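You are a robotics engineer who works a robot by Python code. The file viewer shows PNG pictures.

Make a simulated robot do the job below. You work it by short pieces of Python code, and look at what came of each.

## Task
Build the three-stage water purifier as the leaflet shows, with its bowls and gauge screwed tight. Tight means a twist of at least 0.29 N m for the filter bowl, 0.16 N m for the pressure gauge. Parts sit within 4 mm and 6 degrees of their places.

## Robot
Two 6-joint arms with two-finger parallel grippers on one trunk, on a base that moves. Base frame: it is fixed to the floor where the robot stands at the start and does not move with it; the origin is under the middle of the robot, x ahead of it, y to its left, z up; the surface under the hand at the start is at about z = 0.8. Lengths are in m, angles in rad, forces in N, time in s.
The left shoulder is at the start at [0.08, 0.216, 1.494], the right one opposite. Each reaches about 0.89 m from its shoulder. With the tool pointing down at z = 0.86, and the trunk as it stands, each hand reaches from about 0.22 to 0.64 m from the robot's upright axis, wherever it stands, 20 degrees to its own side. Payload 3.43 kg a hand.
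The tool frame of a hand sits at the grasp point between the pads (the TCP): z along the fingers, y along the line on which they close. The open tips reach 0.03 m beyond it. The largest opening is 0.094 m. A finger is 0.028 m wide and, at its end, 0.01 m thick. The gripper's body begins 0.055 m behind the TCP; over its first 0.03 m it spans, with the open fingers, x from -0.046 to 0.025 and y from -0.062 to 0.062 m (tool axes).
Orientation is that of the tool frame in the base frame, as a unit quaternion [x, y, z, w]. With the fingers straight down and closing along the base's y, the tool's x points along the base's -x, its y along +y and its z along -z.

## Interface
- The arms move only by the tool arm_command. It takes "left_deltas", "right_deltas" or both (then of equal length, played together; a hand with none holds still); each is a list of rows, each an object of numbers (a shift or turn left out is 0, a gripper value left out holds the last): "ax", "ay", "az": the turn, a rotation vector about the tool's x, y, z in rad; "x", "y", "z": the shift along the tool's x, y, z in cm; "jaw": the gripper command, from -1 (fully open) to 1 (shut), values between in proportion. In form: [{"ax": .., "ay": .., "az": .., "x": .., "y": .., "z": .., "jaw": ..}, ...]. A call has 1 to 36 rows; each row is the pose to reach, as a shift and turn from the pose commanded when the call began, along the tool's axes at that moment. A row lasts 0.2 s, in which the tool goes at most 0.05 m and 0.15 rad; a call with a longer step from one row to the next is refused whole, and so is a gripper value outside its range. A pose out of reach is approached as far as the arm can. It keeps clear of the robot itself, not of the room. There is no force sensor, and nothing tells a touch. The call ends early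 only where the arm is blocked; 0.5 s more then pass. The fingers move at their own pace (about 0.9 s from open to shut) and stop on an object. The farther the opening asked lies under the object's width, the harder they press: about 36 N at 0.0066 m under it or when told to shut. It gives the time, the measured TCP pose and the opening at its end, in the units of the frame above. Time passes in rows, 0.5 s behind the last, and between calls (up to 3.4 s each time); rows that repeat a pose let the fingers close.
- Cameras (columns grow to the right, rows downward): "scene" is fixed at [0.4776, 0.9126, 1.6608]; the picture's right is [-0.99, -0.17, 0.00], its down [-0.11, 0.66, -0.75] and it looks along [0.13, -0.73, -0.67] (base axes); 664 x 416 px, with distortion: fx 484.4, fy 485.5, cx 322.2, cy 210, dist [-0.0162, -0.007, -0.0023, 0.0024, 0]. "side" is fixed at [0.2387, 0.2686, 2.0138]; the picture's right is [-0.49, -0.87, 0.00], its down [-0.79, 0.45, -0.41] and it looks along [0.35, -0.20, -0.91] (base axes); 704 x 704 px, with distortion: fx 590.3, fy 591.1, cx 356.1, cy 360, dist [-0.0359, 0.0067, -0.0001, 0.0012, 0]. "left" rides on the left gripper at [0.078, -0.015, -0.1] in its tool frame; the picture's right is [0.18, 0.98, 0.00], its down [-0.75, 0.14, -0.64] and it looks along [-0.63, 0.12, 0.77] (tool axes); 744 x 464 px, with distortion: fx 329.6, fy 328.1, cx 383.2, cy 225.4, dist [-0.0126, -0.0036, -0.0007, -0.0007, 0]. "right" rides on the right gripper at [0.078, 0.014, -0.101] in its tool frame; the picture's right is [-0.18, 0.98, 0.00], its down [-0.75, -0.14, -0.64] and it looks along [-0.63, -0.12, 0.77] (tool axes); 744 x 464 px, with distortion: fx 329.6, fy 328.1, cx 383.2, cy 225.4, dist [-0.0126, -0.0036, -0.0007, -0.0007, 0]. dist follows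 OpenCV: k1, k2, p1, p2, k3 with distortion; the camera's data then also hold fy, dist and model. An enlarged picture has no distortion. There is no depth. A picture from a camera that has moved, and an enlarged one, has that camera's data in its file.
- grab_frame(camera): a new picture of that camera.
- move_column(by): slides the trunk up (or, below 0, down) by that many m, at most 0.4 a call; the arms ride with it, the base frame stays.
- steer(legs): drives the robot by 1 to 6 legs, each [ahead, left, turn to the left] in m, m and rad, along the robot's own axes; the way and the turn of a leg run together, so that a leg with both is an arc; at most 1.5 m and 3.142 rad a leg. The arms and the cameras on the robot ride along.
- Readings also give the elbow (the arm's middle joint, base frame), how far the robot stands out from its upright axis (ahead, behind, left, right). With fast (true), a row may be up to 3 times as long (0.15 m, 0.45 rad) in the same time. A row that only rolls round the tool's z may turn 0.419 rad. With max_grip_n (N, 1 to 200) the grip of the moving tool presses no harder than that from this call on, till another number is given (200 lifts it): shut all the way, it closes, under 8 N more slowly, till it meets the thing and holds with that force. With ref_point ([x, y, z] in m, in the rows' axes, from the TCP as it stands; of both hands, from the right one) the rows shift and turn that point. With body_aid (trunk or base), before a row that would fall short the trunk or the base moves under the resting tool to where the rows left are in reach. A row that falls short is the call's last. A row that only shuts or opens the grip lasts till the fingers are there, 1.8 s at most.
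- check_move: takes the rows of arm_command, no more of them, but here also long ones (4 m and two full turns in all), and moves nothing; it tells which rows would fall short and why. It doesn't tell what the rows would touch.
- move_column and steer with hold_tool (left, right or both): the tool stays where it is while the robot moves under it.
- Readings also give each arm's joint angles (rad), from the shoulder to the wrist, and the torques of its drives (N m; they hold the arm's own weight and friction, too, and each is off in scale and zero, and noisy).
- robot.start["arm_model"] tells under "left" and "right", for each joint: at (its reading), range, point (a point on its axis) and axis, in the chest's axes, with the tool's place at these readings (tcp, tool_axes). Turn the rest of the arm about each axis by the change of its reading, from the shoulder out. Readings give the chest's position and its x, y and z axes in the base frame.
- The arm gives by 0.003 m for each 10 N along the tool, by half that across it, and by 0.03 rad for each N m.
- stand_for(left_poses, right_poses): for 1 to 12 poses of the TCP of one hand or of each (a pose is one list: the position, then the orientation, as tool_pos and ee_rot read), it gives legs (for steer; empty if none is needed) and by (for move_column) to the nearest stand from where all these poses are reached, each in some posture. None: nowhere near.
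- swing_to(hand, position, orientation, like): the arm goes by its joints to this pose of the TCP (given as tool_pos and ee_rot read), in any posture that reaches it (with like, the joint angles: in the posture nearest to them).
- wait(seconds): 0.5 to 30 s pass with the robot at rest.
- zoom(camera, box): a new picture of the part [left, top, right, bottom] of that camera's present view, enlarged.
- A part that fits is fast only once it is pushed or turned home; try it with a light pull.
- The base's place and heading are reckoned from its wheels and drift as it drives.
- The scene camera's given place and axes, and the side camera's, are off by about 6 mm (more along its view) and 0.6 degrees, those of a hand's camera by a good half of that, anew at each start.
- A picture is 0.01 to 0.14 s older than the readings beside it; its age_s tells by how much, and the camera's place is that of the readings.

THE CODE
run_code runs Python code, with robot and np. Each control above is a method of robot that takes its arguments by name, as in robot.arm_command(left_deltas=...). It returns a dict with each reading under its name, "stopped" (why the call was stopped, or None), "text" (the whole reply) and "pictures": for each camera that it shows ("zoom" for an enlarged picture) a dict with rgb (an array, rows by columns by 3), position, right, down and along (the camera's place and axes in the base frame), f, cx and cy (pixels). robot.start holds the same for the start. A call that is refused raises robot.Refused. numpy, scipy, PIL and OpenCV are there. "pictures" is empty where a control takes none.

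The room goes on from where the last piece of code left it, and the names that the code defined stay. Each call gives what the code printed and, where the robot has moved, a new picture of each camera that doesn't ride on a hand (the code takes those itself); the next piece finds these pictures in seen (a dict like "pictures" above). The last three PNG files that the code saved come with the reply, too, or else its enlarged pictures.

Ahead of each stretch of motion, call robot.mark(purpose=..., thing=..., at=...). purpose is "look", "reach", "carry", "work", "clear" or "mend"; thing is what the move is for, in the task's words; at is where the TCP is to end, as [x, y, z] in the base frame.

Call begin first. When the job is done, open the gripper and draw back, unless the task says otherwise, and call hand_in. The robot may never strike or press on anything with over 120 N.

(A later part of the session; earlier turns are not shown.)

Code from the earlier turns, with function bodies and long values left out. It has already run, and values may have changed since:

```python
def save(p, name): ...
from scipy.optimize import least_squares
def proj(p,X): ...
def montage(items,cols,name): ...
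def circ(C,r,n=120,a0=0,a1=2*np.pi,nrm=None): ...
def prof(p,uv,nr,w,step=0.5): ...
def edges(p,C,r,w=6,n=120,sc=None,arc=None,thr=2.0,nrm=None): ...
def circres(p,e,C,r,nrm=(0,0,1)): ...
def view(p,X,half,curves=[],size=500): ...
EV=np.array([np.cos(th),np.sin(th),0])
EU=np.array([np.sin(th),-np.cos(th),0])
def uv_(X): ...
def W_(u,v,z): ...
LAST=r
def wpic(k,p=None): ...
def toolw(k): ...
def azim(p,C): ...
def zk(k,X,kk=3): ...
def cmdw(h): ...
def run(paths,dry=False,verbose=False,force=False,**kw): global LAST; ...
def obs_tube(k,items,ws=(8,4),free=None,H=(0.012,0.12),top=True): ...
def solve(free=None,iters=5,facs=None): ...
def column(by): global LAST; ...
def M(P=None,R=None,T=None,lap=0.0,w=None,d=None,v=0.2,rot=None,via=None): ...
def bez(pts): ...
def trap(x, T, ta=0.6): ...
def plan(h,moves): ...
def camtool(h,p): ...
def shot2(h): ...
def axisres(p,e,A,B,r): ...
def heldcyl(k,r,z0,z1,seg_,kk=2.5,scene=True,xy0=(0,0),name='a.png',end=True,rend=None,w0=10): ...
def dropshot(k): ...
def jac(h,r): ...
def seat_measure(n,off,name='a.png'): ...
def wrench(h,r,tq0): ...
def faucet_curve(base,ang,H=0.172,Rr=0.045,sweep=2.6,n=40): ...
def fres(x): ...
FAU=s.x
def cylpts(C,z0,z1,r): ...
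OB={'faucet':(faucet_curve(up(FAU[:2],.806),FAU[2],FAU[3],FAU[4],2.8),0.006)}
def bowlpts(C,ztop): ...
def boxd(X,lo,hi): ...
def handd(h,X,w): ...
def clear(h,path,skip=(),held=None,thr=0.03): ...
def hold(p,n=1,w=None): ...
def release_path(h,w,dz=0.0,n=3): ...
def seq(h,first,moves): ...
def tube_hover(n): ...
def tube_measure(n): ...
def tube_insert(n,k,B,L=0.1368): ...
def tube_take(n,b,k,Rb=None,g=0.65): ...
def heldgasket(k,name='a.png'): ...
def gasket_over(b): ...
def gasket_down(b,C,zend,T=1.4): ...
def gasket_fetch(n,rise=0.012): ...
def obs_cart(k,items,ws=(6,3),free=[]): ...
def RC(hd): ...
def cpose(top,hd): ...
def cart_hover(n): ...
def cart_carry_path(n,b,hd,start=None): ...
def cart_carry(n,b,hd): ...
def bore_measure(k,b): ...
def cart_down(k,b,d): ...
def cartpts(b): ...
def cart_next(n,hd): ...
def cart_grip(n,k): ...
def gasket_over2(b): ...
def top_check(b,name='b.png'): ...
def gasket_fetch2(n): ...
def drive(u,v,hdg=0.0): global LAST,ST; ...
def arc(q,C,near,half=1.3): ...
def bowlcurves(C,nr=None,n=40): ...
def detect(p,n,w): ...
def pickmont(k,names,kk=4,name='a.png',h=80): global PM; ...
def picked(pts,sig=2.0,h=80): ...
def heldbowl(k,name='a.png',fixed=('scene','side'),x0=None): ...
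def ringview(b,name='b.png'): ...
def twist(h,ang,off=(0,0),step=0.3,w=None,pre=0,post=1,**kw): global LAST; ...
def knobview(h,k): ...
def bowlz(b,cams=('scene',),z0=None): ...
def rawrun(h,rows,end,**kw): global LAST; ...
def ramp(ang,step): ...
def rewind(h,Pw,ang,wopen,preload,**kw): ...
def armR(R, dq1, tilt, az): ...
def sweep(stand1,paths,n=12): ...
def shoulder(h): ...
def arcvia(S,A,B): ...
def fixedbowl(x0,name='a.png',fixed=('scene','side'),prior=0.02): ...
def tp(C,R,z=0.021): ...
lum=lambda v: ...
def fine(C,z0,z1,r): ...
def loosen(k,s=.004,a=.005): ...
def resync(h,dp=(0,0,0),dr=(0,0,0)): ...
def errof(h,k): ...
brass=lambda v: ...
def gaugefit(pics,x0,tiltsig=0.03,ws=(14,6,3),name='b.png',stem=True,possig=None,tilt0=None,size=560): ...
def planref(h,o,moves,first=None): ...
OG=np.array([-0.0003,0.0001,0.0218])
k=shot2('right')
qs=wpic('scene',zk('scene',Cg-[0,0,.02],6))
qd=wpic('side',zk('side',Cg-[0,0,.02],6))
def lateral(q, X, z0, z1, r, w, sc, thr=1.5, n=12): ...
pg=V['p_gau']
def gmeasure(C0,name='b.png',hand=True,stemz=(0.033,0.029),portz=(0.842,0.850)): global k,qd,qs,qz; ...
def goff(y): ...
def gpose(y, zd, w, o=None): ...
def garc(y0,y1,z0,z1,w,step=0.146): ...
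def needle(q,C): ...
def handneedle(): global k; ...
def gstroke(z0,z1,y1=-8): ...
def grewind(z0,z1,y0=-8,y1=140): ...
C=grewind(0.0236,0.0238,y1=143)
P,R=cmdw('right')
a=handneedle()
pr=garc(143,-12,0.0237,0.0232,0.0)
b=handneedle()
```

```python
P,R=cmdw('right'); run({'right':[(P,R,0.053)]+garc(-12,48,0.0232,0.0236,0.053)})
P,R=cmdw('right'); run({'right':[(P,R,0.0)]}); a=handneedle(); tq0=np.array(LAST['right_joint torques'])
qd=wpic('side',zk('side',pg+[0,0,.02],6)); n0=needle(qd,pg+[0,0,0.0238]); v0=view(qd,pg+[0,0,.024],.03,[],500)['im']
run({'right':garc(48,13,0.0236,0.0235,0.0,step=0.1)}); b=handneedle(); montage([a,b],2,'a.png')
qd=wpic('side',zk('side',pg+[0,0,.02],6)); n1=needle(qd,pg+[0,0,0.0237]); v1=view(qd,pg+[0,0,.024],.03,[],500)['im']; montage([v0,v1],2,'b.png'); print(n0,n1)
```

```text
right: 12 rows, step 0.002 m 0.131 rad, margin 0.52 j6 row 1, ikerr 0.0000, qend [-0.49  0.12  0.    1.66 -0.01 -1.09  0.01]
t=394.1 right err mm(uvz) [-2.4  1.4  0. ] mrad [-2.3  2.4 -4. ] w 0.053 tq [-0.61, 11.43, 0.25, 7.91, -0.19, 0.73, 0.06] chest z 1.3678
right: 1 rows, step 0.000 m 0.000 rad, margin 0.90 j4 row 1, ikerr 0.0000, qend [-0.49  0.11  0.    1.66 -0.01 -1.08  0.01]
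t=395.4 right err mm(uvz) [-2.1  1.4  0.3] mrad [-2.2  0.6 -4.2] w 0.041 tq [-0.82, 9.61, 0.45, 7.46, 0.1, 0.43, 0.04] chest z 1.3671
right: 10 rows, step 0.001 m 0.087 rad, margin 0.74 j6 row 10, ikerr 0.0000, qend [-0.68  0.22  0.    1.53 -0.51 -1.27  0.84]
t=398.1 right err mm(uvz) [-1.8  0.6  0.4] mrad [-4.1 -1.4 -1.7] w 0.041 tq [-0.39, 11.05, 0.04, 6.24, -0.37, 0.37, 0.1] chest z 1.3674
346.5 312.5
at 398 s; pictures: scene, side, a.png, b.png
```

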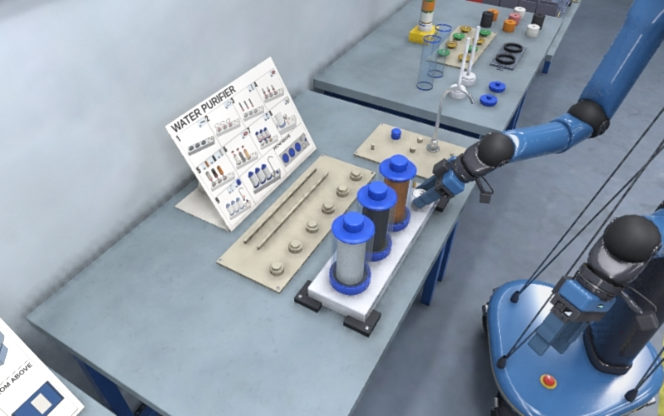

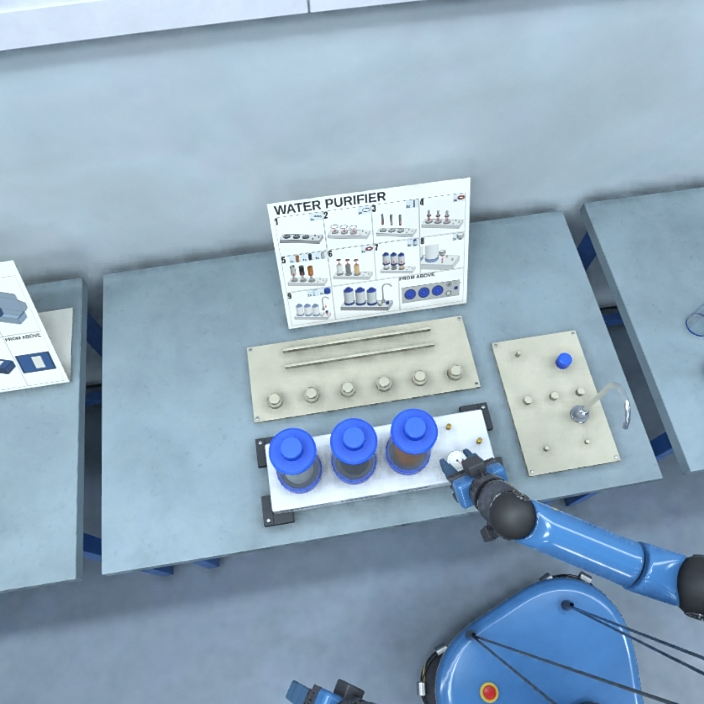

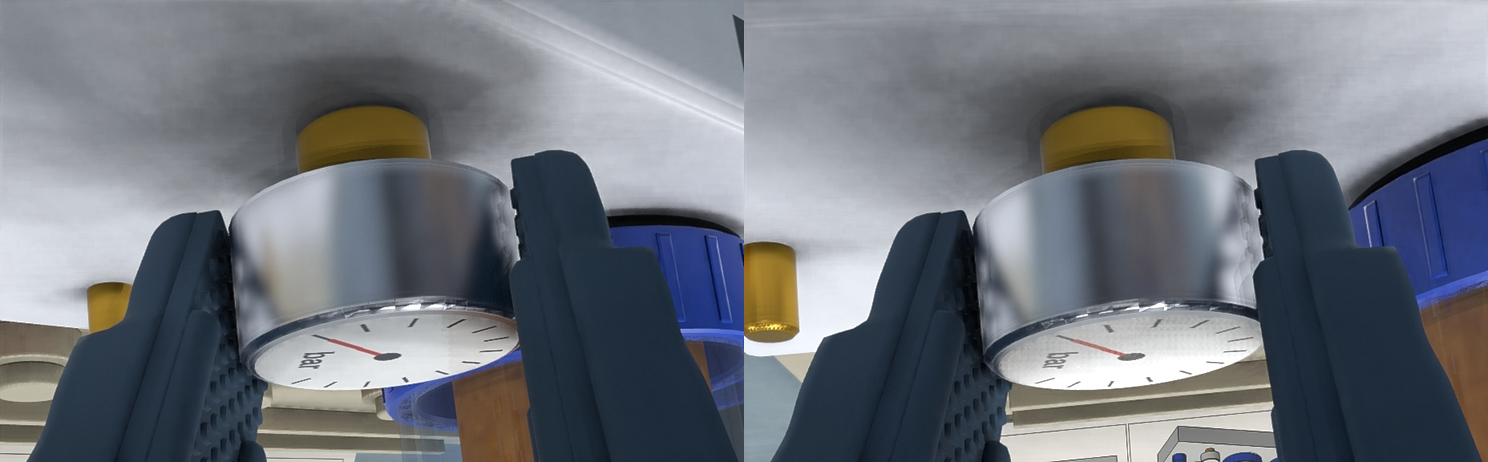

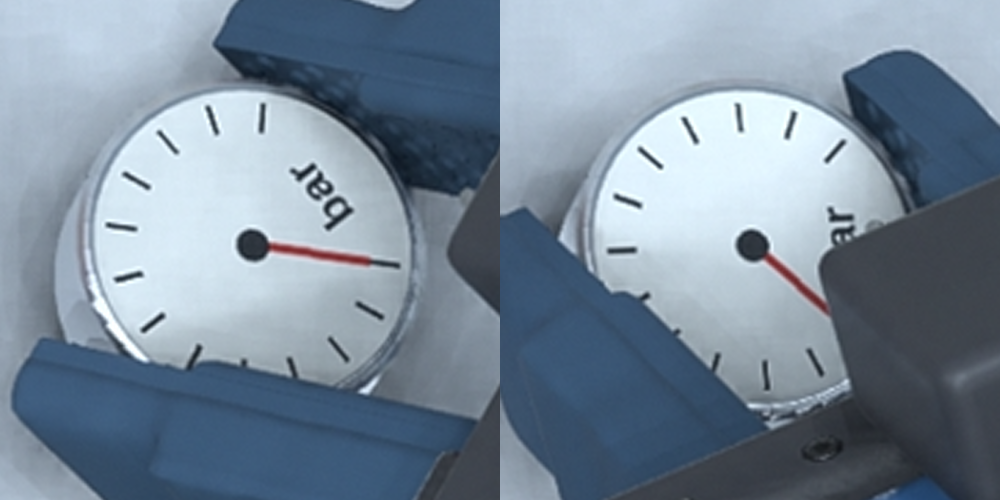

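```python
run({'right':garc(13,-11,0.0235,0.0233,0.0,step=0.1)}); c=handneedle(); montage([b,c],2,'a.png')
P,R=toolw(k); zz=zk(k,P+R@OG-[0,0,0.026],6); save(zz,'b.png')
```

```text
right: 8 rows, step 0.001 m 0.084 rad, margin 0.53 j6 row 8, ikerr 0.0000, qend [-0.74  0.37  0.    1.3  -0.66 -1.48  1.29]
t=399.9 right err mm(uvz) [-1.7 -0.2  0.6] mrad [-9.9 -1.6 -4.4] w 0.041 tq [-0.52, 13.41, 0.33, 6.22, -0.12, 0.6, 0.05] chest z 1.3677
at 400 s; pictures: scene, side, a.png, b.png
```

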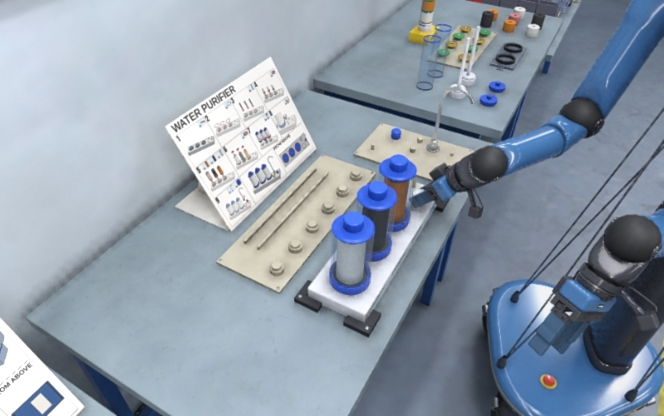

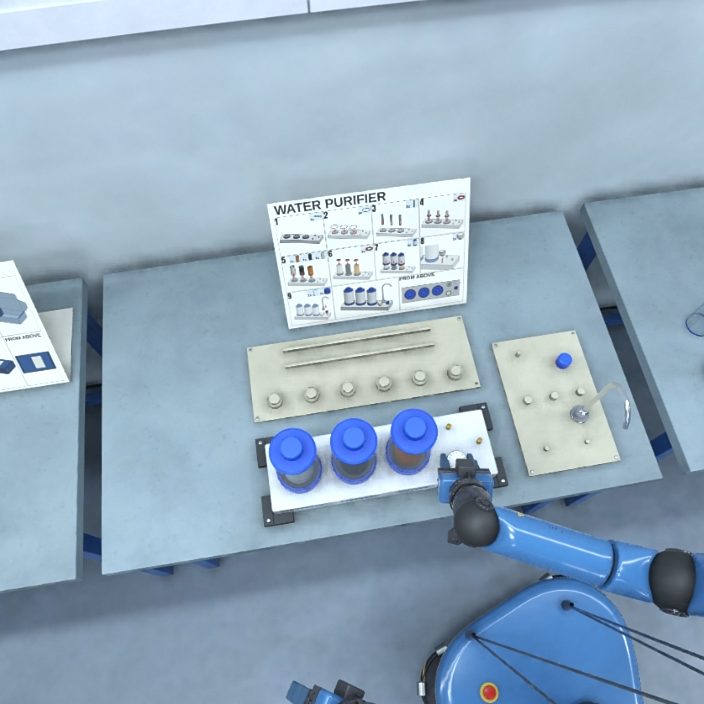

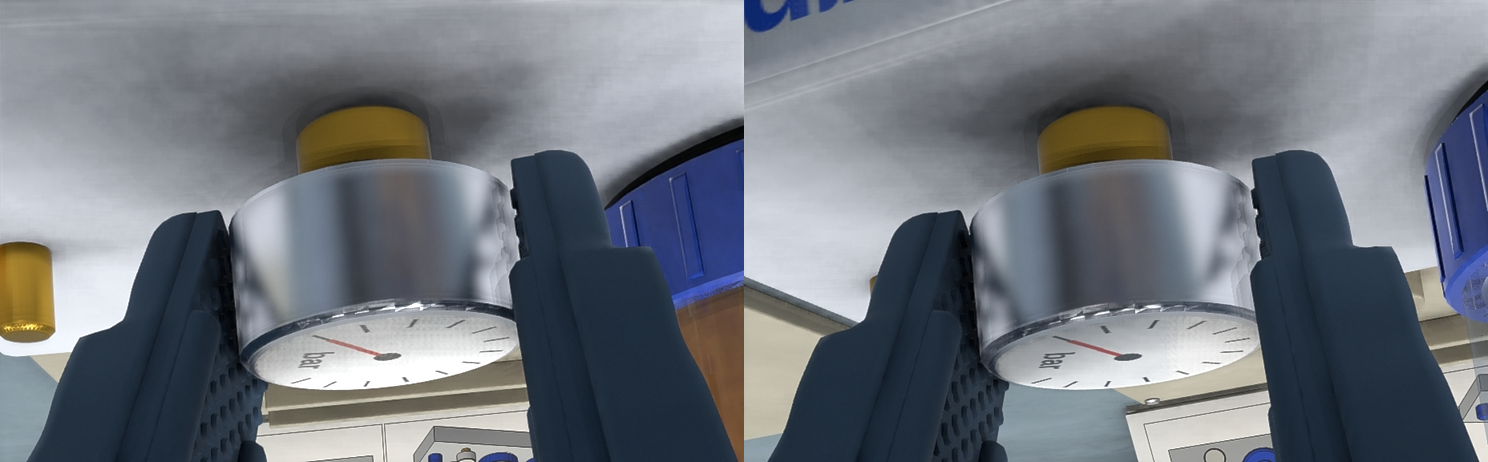

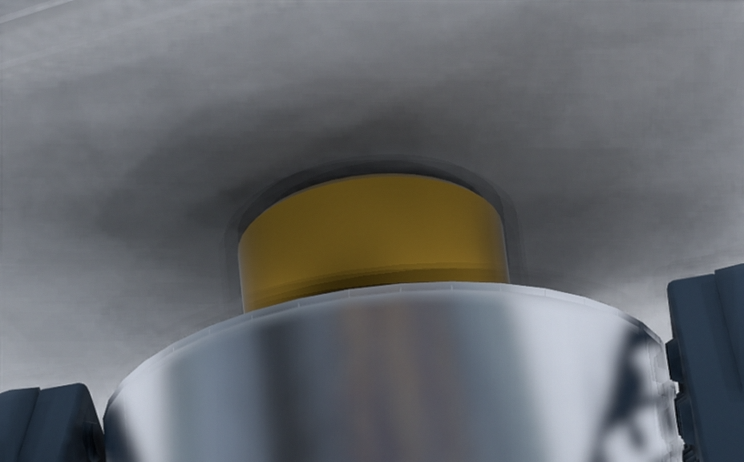

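```python
C=grewind(0.0233,0.0233,y0=-11,y1=143)
P,R=cmdw('right'); run({'right':[(P,R,0.0)]}); a=handneedle()
run({'right':garc(143,-11,0.0232,0.0226,0.0)}); b=handneedle(); montage([a,b],2,'a.png')
P,R=toolw(k); zz=zk(k,P+R@OG-[0,0,0.026],6); save(zz,'c.png')
```

```text
right: 23 rows, step 0.002 m 0.141 rad, margin 0.32 j6 row 23, ikerr 0.0000, qend [-0.23  0.7   0.    0.76  0.65 -1.69 -1.9 ]
t=405.2 right err mm(uvz) [-4.8  0.9 -0.4] mrad [-5.7  4.4  1.8] w 0.0532 tq [-0.14, 18.88, 0.37, 6.58, 0.62, -0.34, 0.03] chest z 1.3674
gauge fit [('sce', 37, 32), ('sce', 28, 27), ('sid', 38, 30)]
dial - port [ 0.3928  0.0845 23.1948] stem end - port top [ -0.628   -0.2391 -11.2885]
by reading [-3.0315 -2.3201 24.2415] cmd [ 0.302  -3.2689 24.8304]
needle 285.0 284.5
right: 1 rows, step 0.000 m 0.000 rad, margin 0.31 j6 row 1, ikerr 0.0000, qend [-0.23  0.68  0.    0.79  0.65 -1.7  -1.89]
t=406.5 right err mm(uvz) [-3.3  0.1 -1.6] mrad [-3.9  0.  -8.2] w 0.0409 tq [0.07, 18.57, 0.28, 7.32, 0.72, 0.1, -0.08] chest z 1.3674
right: 22 rows, step 0.002 m 0.141 rad, margin 0.31 j6 row 1, ikerr 0.0000, qend [-0.75  0.37  0.    1.31 -0.66 -1.48  1.29]
t=411.1 right err mm(uvz) [-1.7  2.2  0.8] mrad [-8.6 -4.8 -4.1] w 0.0407 tq [-1.89, 14.26, 0.13, 6.7, -0.02, 0.48, 0.09] chest z 1.3672
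at 411 s; pictures: scene, side, b.png, a.png, c.png
```

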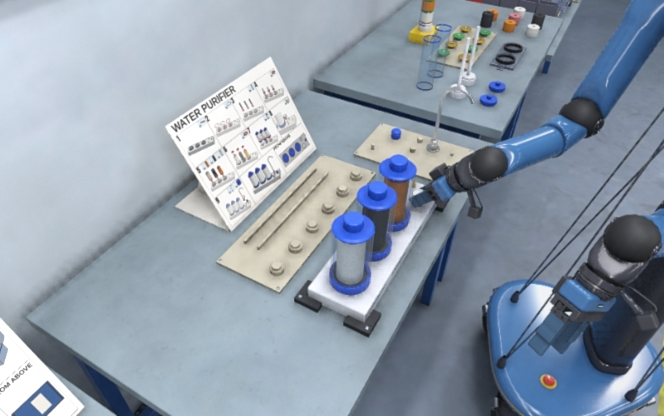

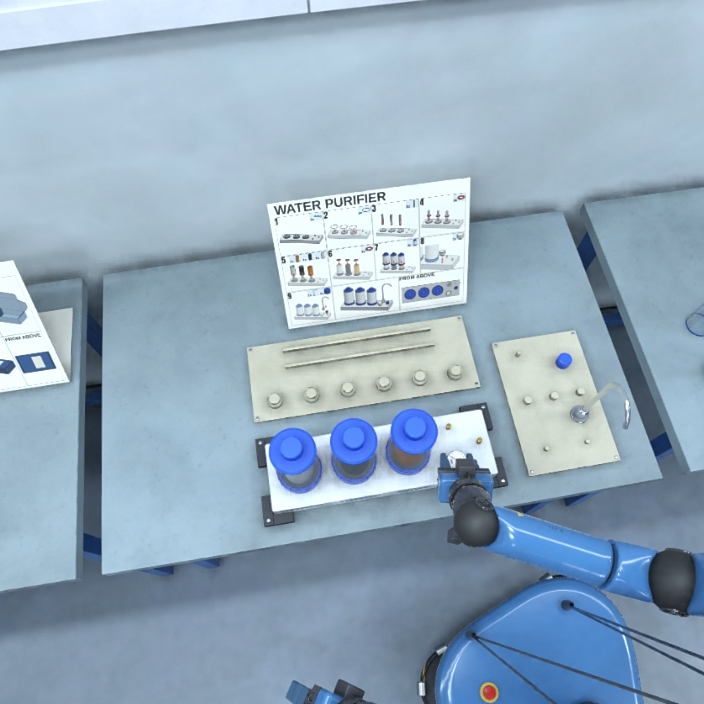

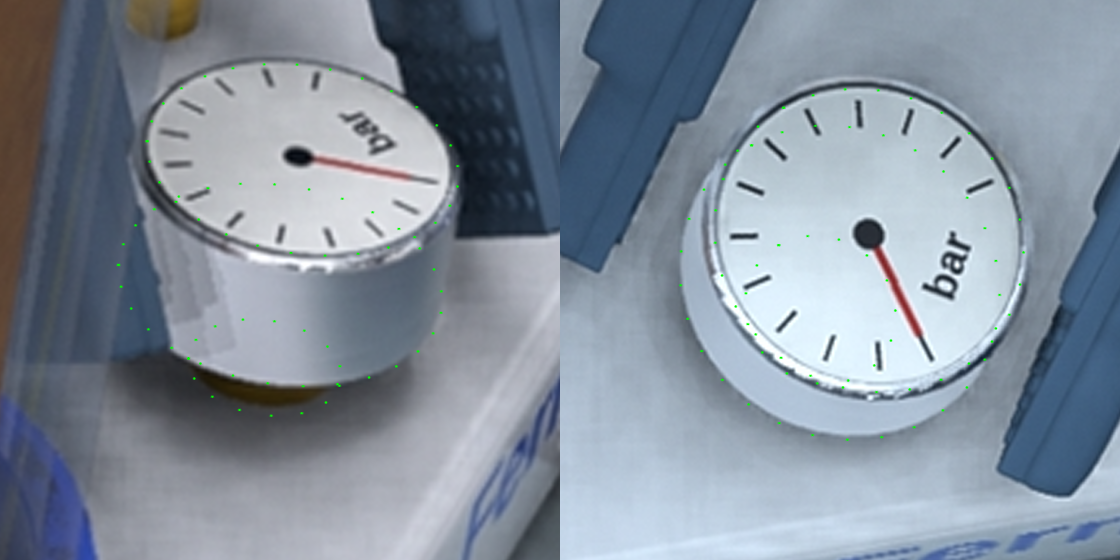

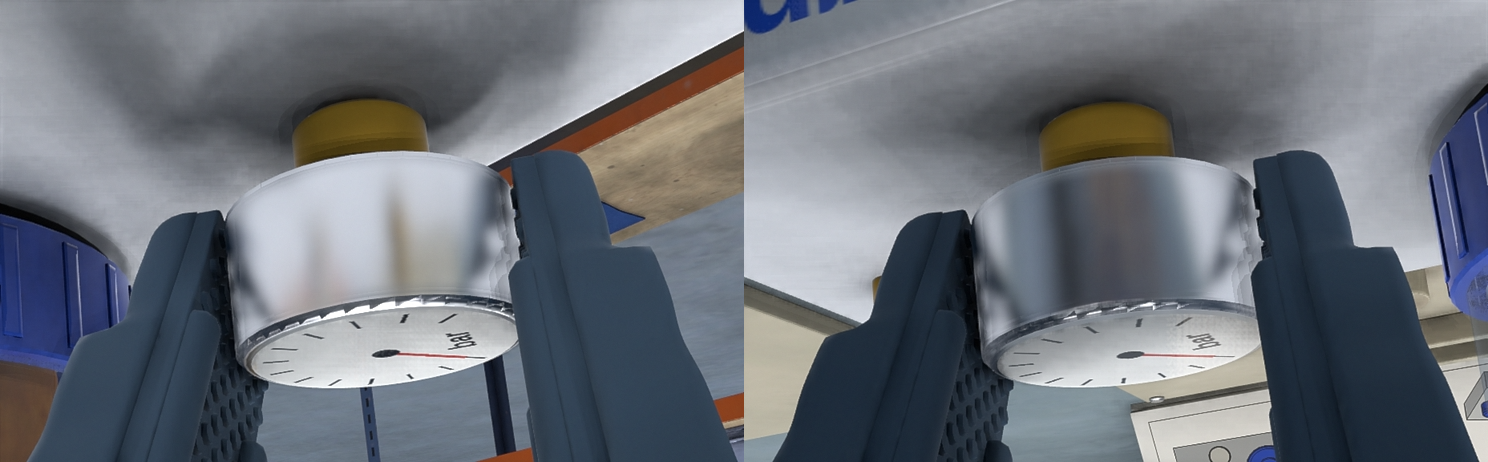

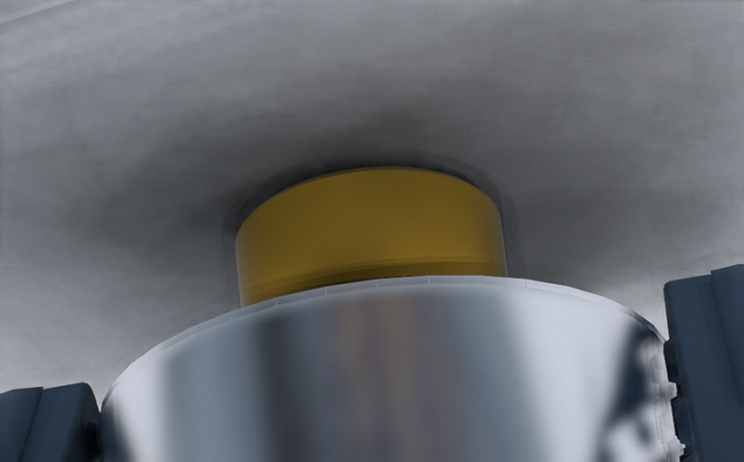

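```python
C=grewind(0.0227,0.0227,y0=-11,y1=143)
P,R=cmdw('right'); run({'right':[(P,R,0.0)]}); a=handneedle()
run({'right':garc(143,-11,0.0226,0.0221,0.0)}); b=handneedle(); montage([a,b],2,'a.png')
P,R=toolw(k); zz=zk(k,P+R@OG-[0,0,0.026],6); save(zz,'c.png')
```

```text
right: 23 rows, step 0.002 m 0.141 rad, margin 0.31 j6 row 23, ikerr 0.0000, qend [-0.24  0.69  0.    0.78  0.65 -1.7  -1.89]
t=416.5 right err mm(uvz) [-1.7  1.9 -1. ] mrad [-2.9  0.5 -4.4] w 0.0525 tq [-0.04, 18.1, 0.16, 7.25, 0.59, -0.3, 0.1] chest z 1.367
gauge fit [('sce', 37, 33), ('sce', 29, 27), ('sid', 38, 31)]
dial - port [ 0.4087  0.2213 22.5847] stem end - port top [ -0.5805  -0.0885 -11.8997]
by reading [-0.0725 -0.3716 24.3877] cmd [ 0.302  -3.2689 24.2304]
needle 130.5 131.0
right: 1 rows, step 0.000 m 0.000 rad, margin 0.31 j6 row 1, ikerr 0.0000, qend [-0.24  0.69  0.    0.77  0.65 -1.7  -1.9 ]
t=418.3 right err mm(uvz) [-1.9  1.9 -1.3] mrad [-5.2  0.4 -3.5] w 0.0406 tq [-0.35, 21.51, 0.38, 8.55, 1.33, -0.61, 0.08] chest z 1.3669
right: 22 rows, step 0.002 m 0.141 rad, margin 0.31 j6 row 1, ikerr 0.0000, qend [-0.75  0.37  0.    1.3  -0.66 -1.48  1.29]
t=422.9 right err mm(uvz) [-1.2  2.3  1.2] mrad [-8.1 -8.6  4.5] w 0.0414 tq [-2.4, 16.04, 0.31, 7.47, -0.08, 0.73, 0.22] chest z 1.368
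at 423 s; pictures: scene, side, b.png, a.png, c.png
```

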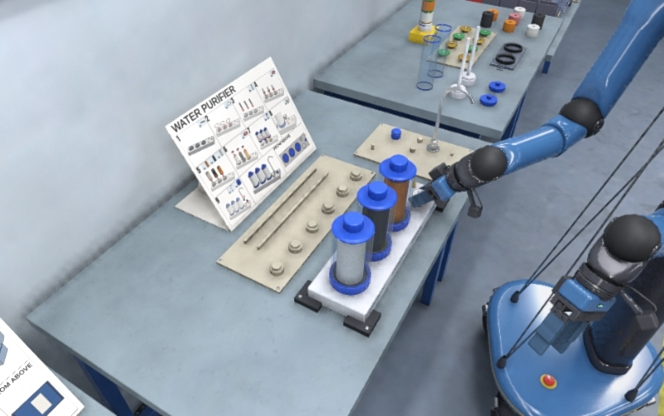

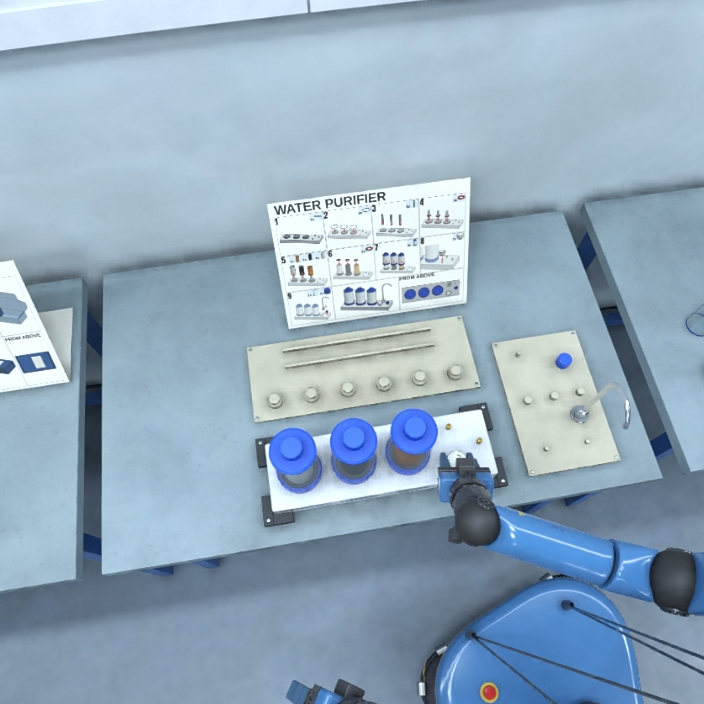

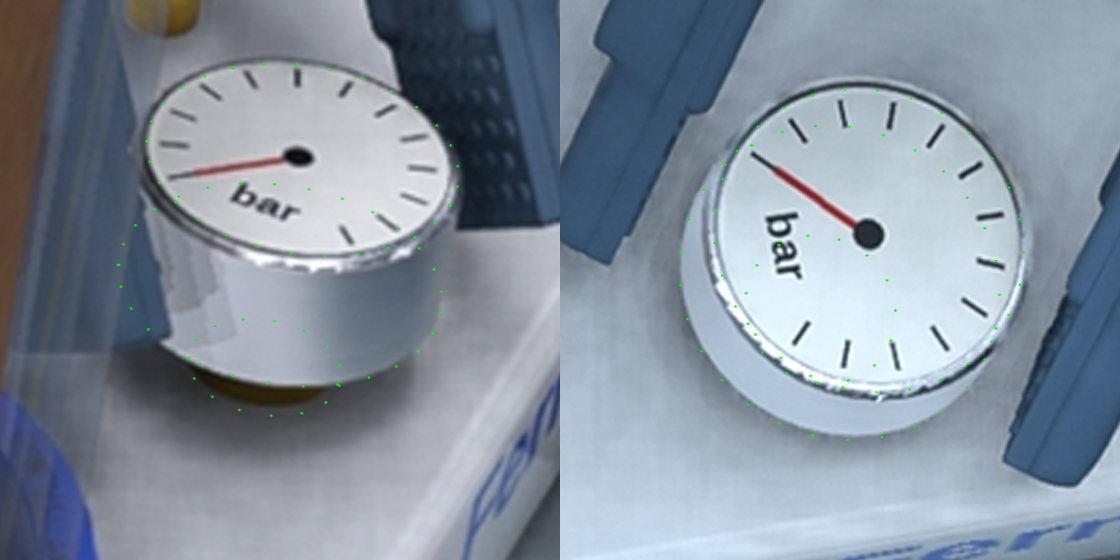

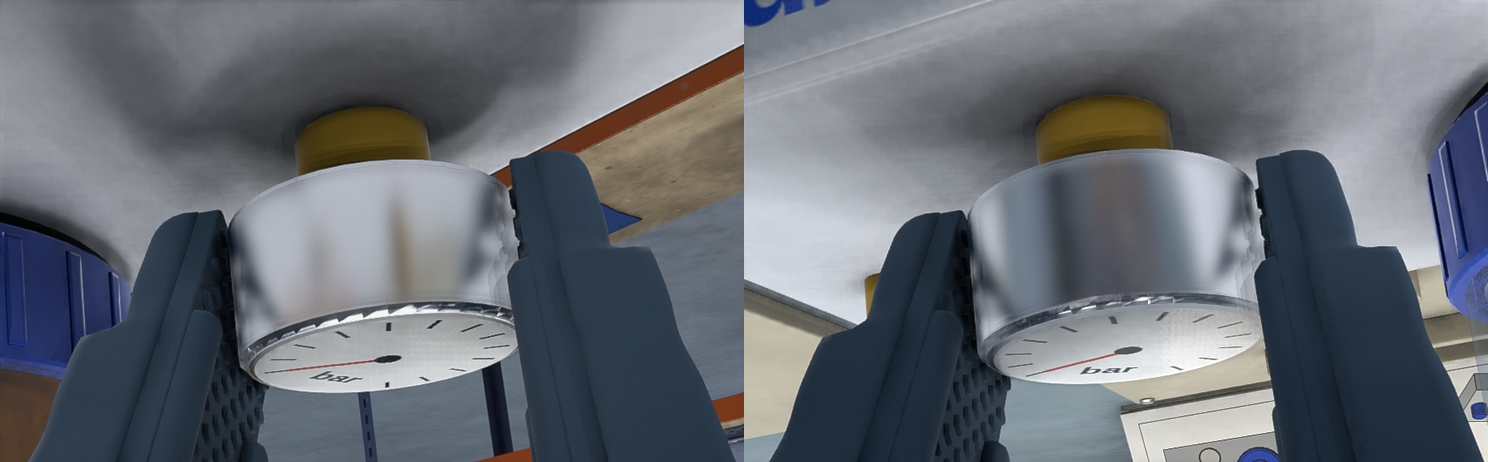

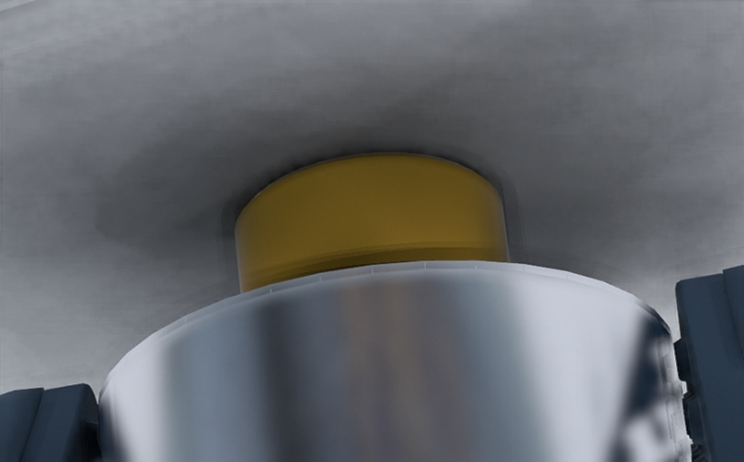

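```python
r=robot.grab_frame(camera='right'); print([k_ for k_ in r.keys()])
T_=[]
for i in range(12):
    r=robot.grab_frame(camera='right')
    if 'right_joint torques' in r: T_.append(r['right_joint torques'])
if T_: T_=np.array(T_); print(T_.mean(0).round(3),T_.std(0).round(3))
```

```text
['stopped', 'text', 'taken', 'pictures']
at 423 s; pictures: none, as the robot has not moved
```

```python
P,R=cmdw('right')
pr=[(P,R,0.0)]+[gpose(y,0.0221,0.0) for y in(-12.2,-14.5,-16)]
clear('right',pr,thr=0.02)
run({'right':pr},max_grip_n=19); c=handneedle(); montage([b,c],2,'a.png')
```

```text
clear right M3/body 10mm@4; manifold/tip 10mm@4
right: 4 rows, step 0.001 m 0.040 rad, margin 0.49 j6 row 4, ikerr 0.0000, qend [-0.75  0.41  0.    1.24 -0.68 -1.51  1.38]
t=424.1 right err mm(uvz) [-1.5  3.   1.5] mrad [-5.2 -2.7 -4.2] w 0.0407 tq [-1.72, 16.85, 0.45, 7.6, -0.01, 0.94, 0.22] chest z 1.368
at 424 s; pictures: scene, side, a.png
```

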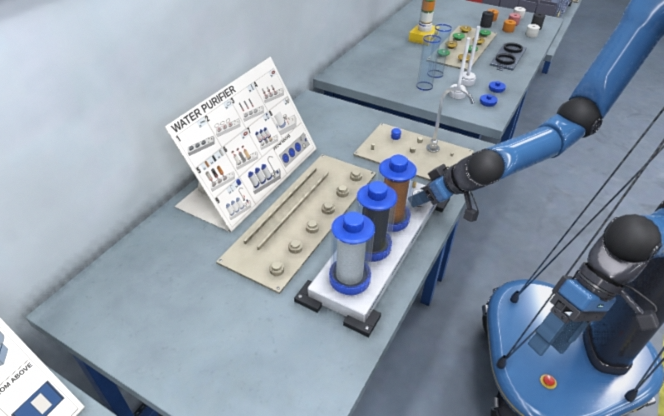

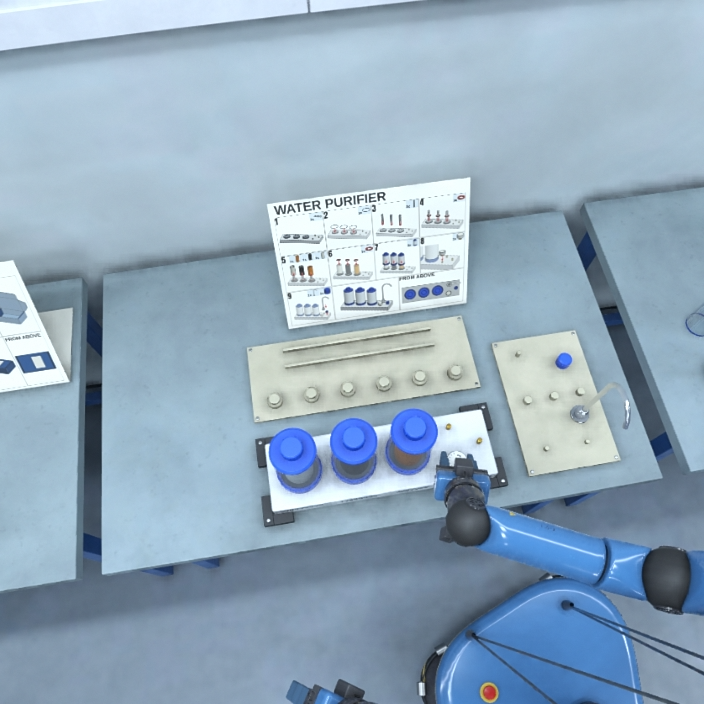

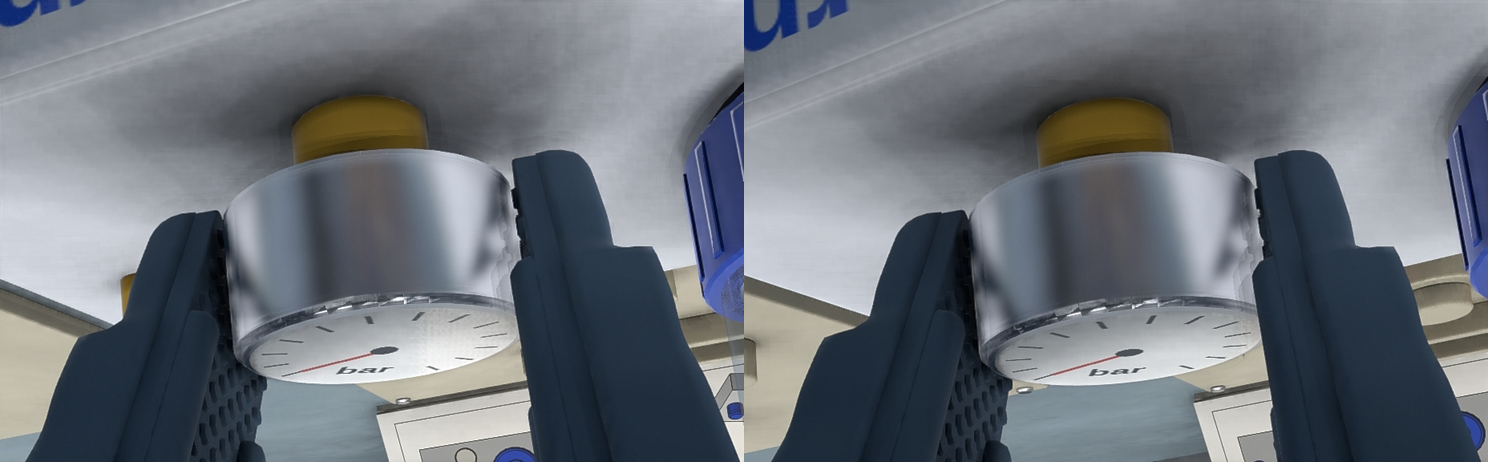

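```python
P,R=cmdw('right')
pr=[(P,R,0.0)]*3+[gpose(y,0.0221,0.0) for y in(-17.2,-18.8,-20)]
clear('right',pr,thr=0.02)
qd=wpic('side',zk('side',pg+[0,0,.02],6)); v0=view(qd,pg+[0,0,.022],.03,[],600)['im']
run({'right':pr},max_grip_n=22); d_=handneedle(); montage([c,d_],2,'a.png')
qd=wpic('side',zk('side',pg+[0,0,.02],6)); v1=view(qd,pg+[0,0,.022],.03,[],600)['im']; montage([v0,v1],2,'b.png')
```

```text
clear right M3/body 6mm@6; manifold/tip 10mm@6
right: 6 rows, step 0.000 m 0.028 rad, margin 0.46 j6 row 6, ikerr 0.0000, qend [-0.75  0.44  0.    1.18 -0.69 -1.55  1.45]
t=425.5 right err mm(uvz) [-1.4  1.7  1.8] mrad [-8.7 -8.4 -4.7] w 0.0404 tq [-3.06, 17.64, 0.4, 7.95, 0.14, 1.25, 0.24] chest z 1.368
at 426 s; pictures: scene, side, a.png, b.png
```

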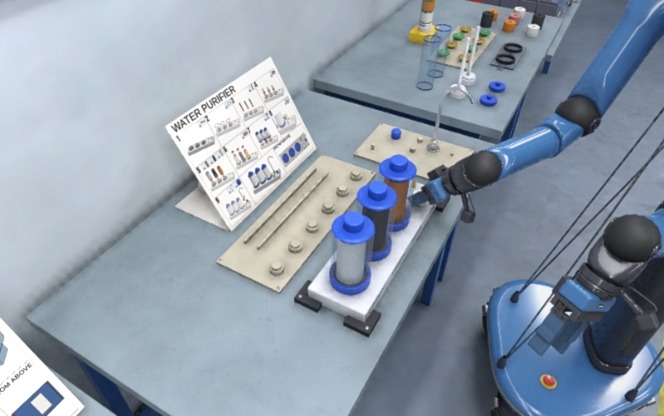

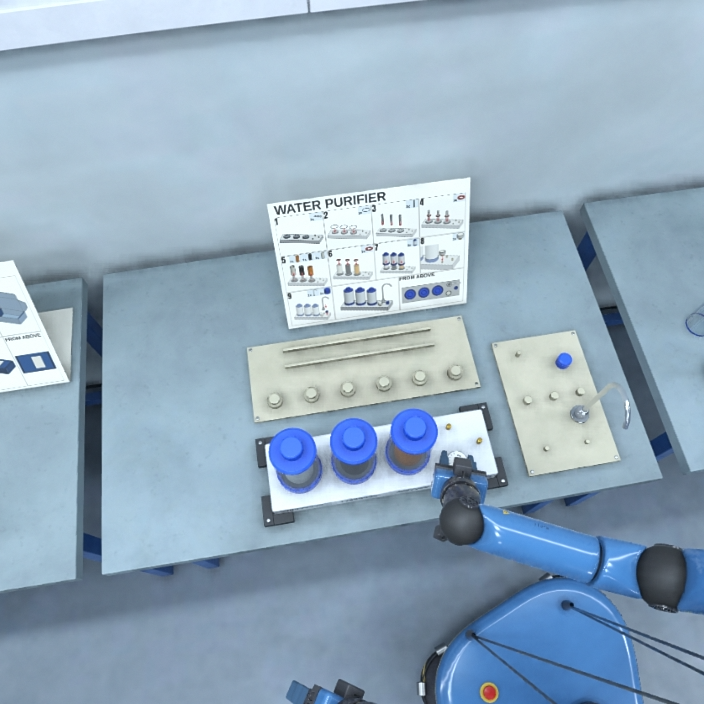

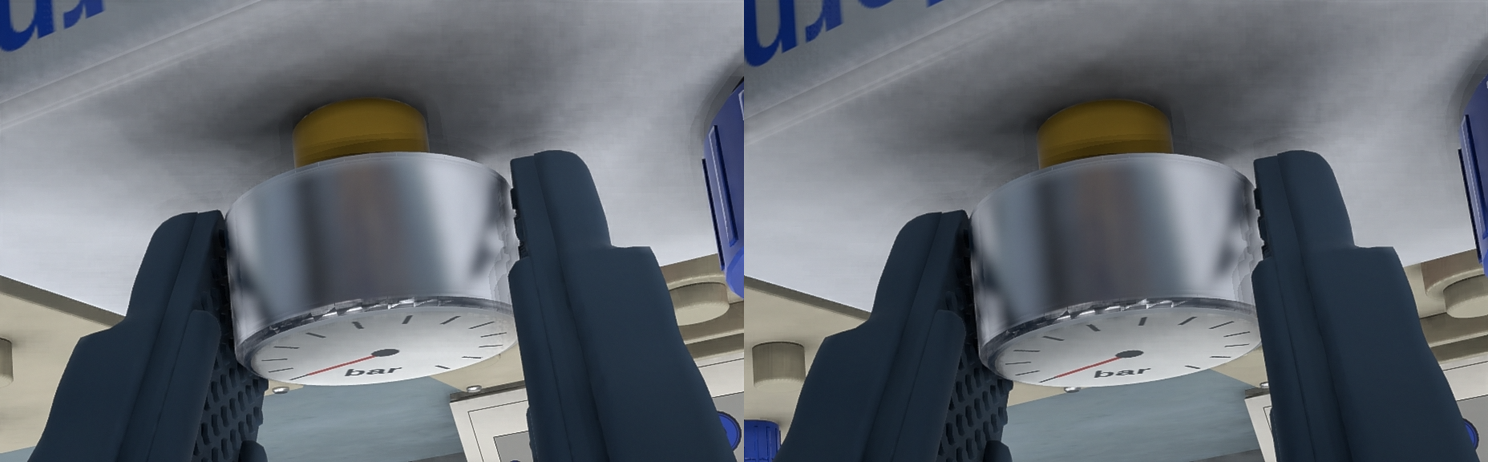

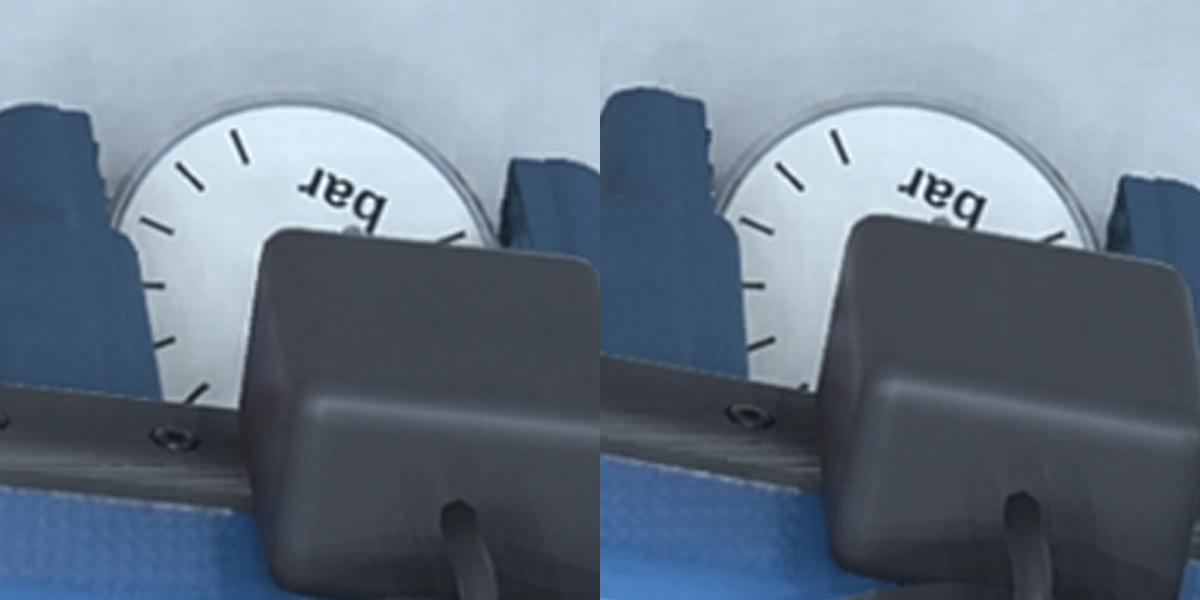

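```python
OB['gauge']=cylpts(pg,0.839,0.8737,0.021)
F0=W_(0.210,0.453,0.8065)
qs=wpic('scene',zk('scene',F0+[0,0,.02],6)); qd=wpic('side',zk('side',F0+[0,0,.02],6))
def facur(F): return [circ(F,0.02,30),circ(F+[0,0,.004],0.02,30),circ(F+[0,0,.004],0.011,20),circ(F+[0,0,.032],0.011,20),circ(F+[0,0,.0365],0.007,16),circ(F+[0,0,.05],0.006,16)]
montage([view(q,F0+[0,0,.02],.035,facur(F0),700)['im'] for q in(qs,qd)],2,'a.png')
ws=wpic('scene',zk('scene',F0+[0,0,.12],3.2)); wd=wpic('side',zk('side',F0+[0,0,.15],6))
cv=faucet_curve(np.r_[FAU[:2],0.8065],FAU[2],FAU[3],FAU[4]); print(uv_(np.r_[FAU[:2],0]),np.degrees(FAU[2]))
montage([view(ws,F0+[0,0,.12],.13,[cv],700)['im'],view(wd,F0+[0,0,.15],.1,[cv],700)['im']],2,'b.png')
```

```text
[0.2098 0.4528 0.    ] -92.54540778580069
at 426 s; pictures: a.png, b.png
```

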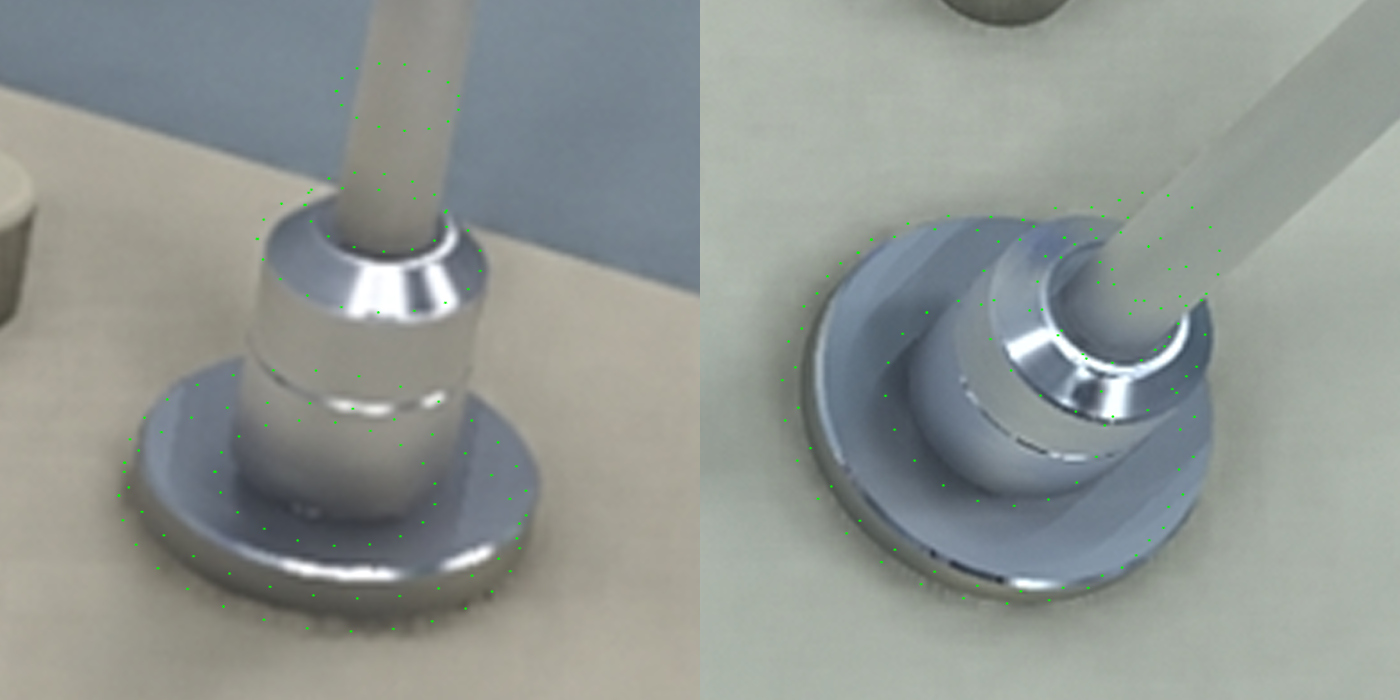

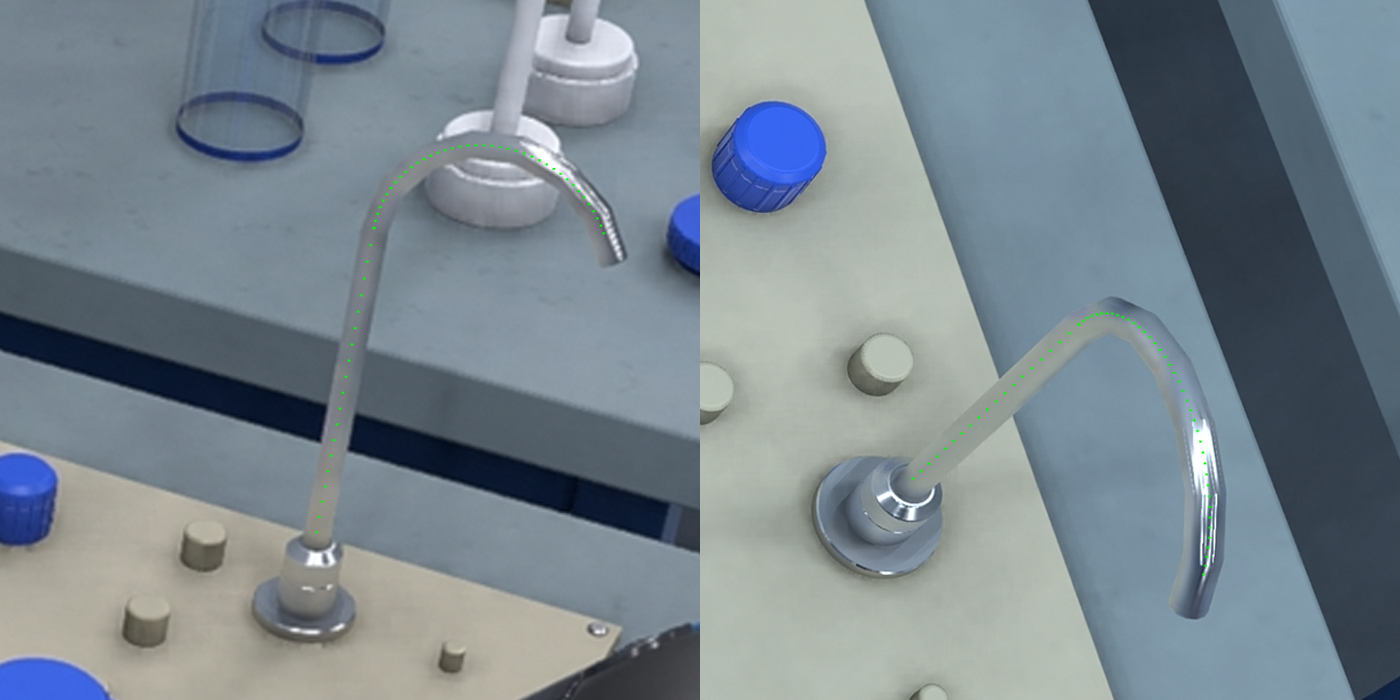

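```python
FG=dict(rf=0.0195,hf=0.005,rc=0.0112,hc=0.031,rp=0.005,H=0.171,R=0.0438)
def fcurve(x,H=None,Rr=None,sweep=2.75,n=30,z0=0.045):
    H=FG['H'] if H is None else H; Rr=FG['R'] if Rr is None else Rr
    nz=np.r_[x[3:5],1]; nz/=np.linalg.norm(nz); d=np.cos(x[5])*EU+np.sin(x[5])*EV; d=d-nz*(d@nz); d/=np.linalg.norm(d); a=np.linspace(0.08,sweep,n)
    return np.r_[x[:3]+np.outer(np.linspace(z0,H,n),nz),x[:3]+np.outer(Rr*(1-np.cos(a)),d)+np.outer(H+Rr*np.sin(a),nz)]
def tubemid(q,X,r,w):
    uv=proj(q,X); tg=np.gradient(uv,axis=0); tg/=np.linalg.norm(tg,axis=1)[:,None]; nr=np.c_[tg[:,1],-tg[:,0]]
    rp=r*q['f']/((X-q['position'])@q['along']); out=[]
    for s_ in(-1,1):
        t,v,ok=prof(q,uv+nr*s_*rp[:,None],nr*s_,w); g=np.linalg.norm(np.gradient(v,axis=1),axis=2)*2
        i=g.argmax(1); out.append((t[i],ok&(g.max(1)>2.5)&(i>0)&(i<len(t)-1)))
    ok=out[0][1]&out[1][1]&(np.abs(out[0][0]+out[1][0])<0.3*rp+1)
    return np.where(ok)[0],(uv+nr*((out[1][0]-out[0][0])/2)[:,None])[ok],nr[ok],np.median(((out[0][0]+out[1][0])/2/rp)[ok]) if ok.any() else 0
def faucetfit(wide,near,x0,geo=False,tiltsig=0.02,ws=(8,5,3),zsig=0.01,name='b.png'):
    x=np.r_[x0,FG['H'],FG['R'],FG['rf']]; x1=x.copy()
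    for w in ws:
        nz=np.r_[x[3:5],1]; nz/=np.linalg.norm(nz); X=fcurve(x,x[6],x[7])
        Tm=[(q,)+tubemid(q,X,FG['rp'],w) for q in wide]
        E=[]
        for q in near:
            E.append((q,'c',edges(q,x[:3],x[8],w,30,None,arc(q,x[:3],1,1.3),2,nrm=nz),0,None))
            if q['shot'] in('scene','side'):
                c=x[:3]+nz*FG['hf']*0.85; a=azim(q,c)
                for aa in((a+0.8,a+1.5),(a-1.5,a-0.8)): E.append((q,'c',edges(q,c,x[8],w,10,None,aa,2,nrm=nz),FG['hf']*0.85,None))
        E=[e for e in E if len(e[2])>1]
        def parts(y):
            nz=np.r_[y[3:5],1]; nz/=np.linalg.norm(nz); X=fcurve(y,y[6],y[7])
            return [((proj(q,X)[i]-m)*nr).sum(1) for q,i,m,nr,_ in Tm]+[circres(q,e,y[:3]+nz*dz,y[8],nz) for q,t,e,dz,_ in E]
        s=least_squares(lambda y:np.concatenate(parts(y)+[y[3:5]/tiltsig,[(y[2]-x1[2])/zsig],(y[6:]-x1[6:])/(0.002 if geo else 1e-5)]),x,loss='cauchy',f_scale=max(1,w/4),x_scale=.001); x=s.x
    print('faucet fit',[(len(r_),int((np.abs(r_)<1.2).sum())) for r_ in parts(x)],'pipe radius rel',[round(float(t[4]),2) for t in Tm],'geo',x[6:])
    nz=np.r_[x[3:5],1]; nz/=np.linalg.norm(nz); cur=[fcurve(x,x[6],x[7]),circ(x[:3],x[8],30,nrm=nz),circ(x[:3]+nz*FG['hc'],FG['rc'],20,nrm=nz)]
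    montage([view(q,x[:3]+[0,0,.12],.125,cur,520)['im'] for q in wide]+[view(q,x[:3]+[0,0,.015],.035,cur,520)['im'] for q in near],2,name)
    if geo: FG.update(H=x[6],R=x[7],rf=x[8])
    print('base',uv_(x[:3]),'tilt',uv_(nz)[:2],'spout',np.degrees(x[5])); return x[:6]
XF=faucetfit([ws,wd],[qs,qd],np.r_[W_(0.2112,0.452,0.8068),0,0,FAU[2]],geo=True,tiltsig=0.003)
```

```text
faucet fit [(47, 47), (46, 43), (24, 23), (8, 4), (6, 1), (26, 15), (9, 8), (10, 10)] pipe radius rel [0.0, 0.03] geo [0.1648 0.0447 0.0191]
base [0.2106 0.4521 0.8116] tilt [-0.0009  0.0024] spout -93.57547705553117
at 426 s; pictures: b.png
```

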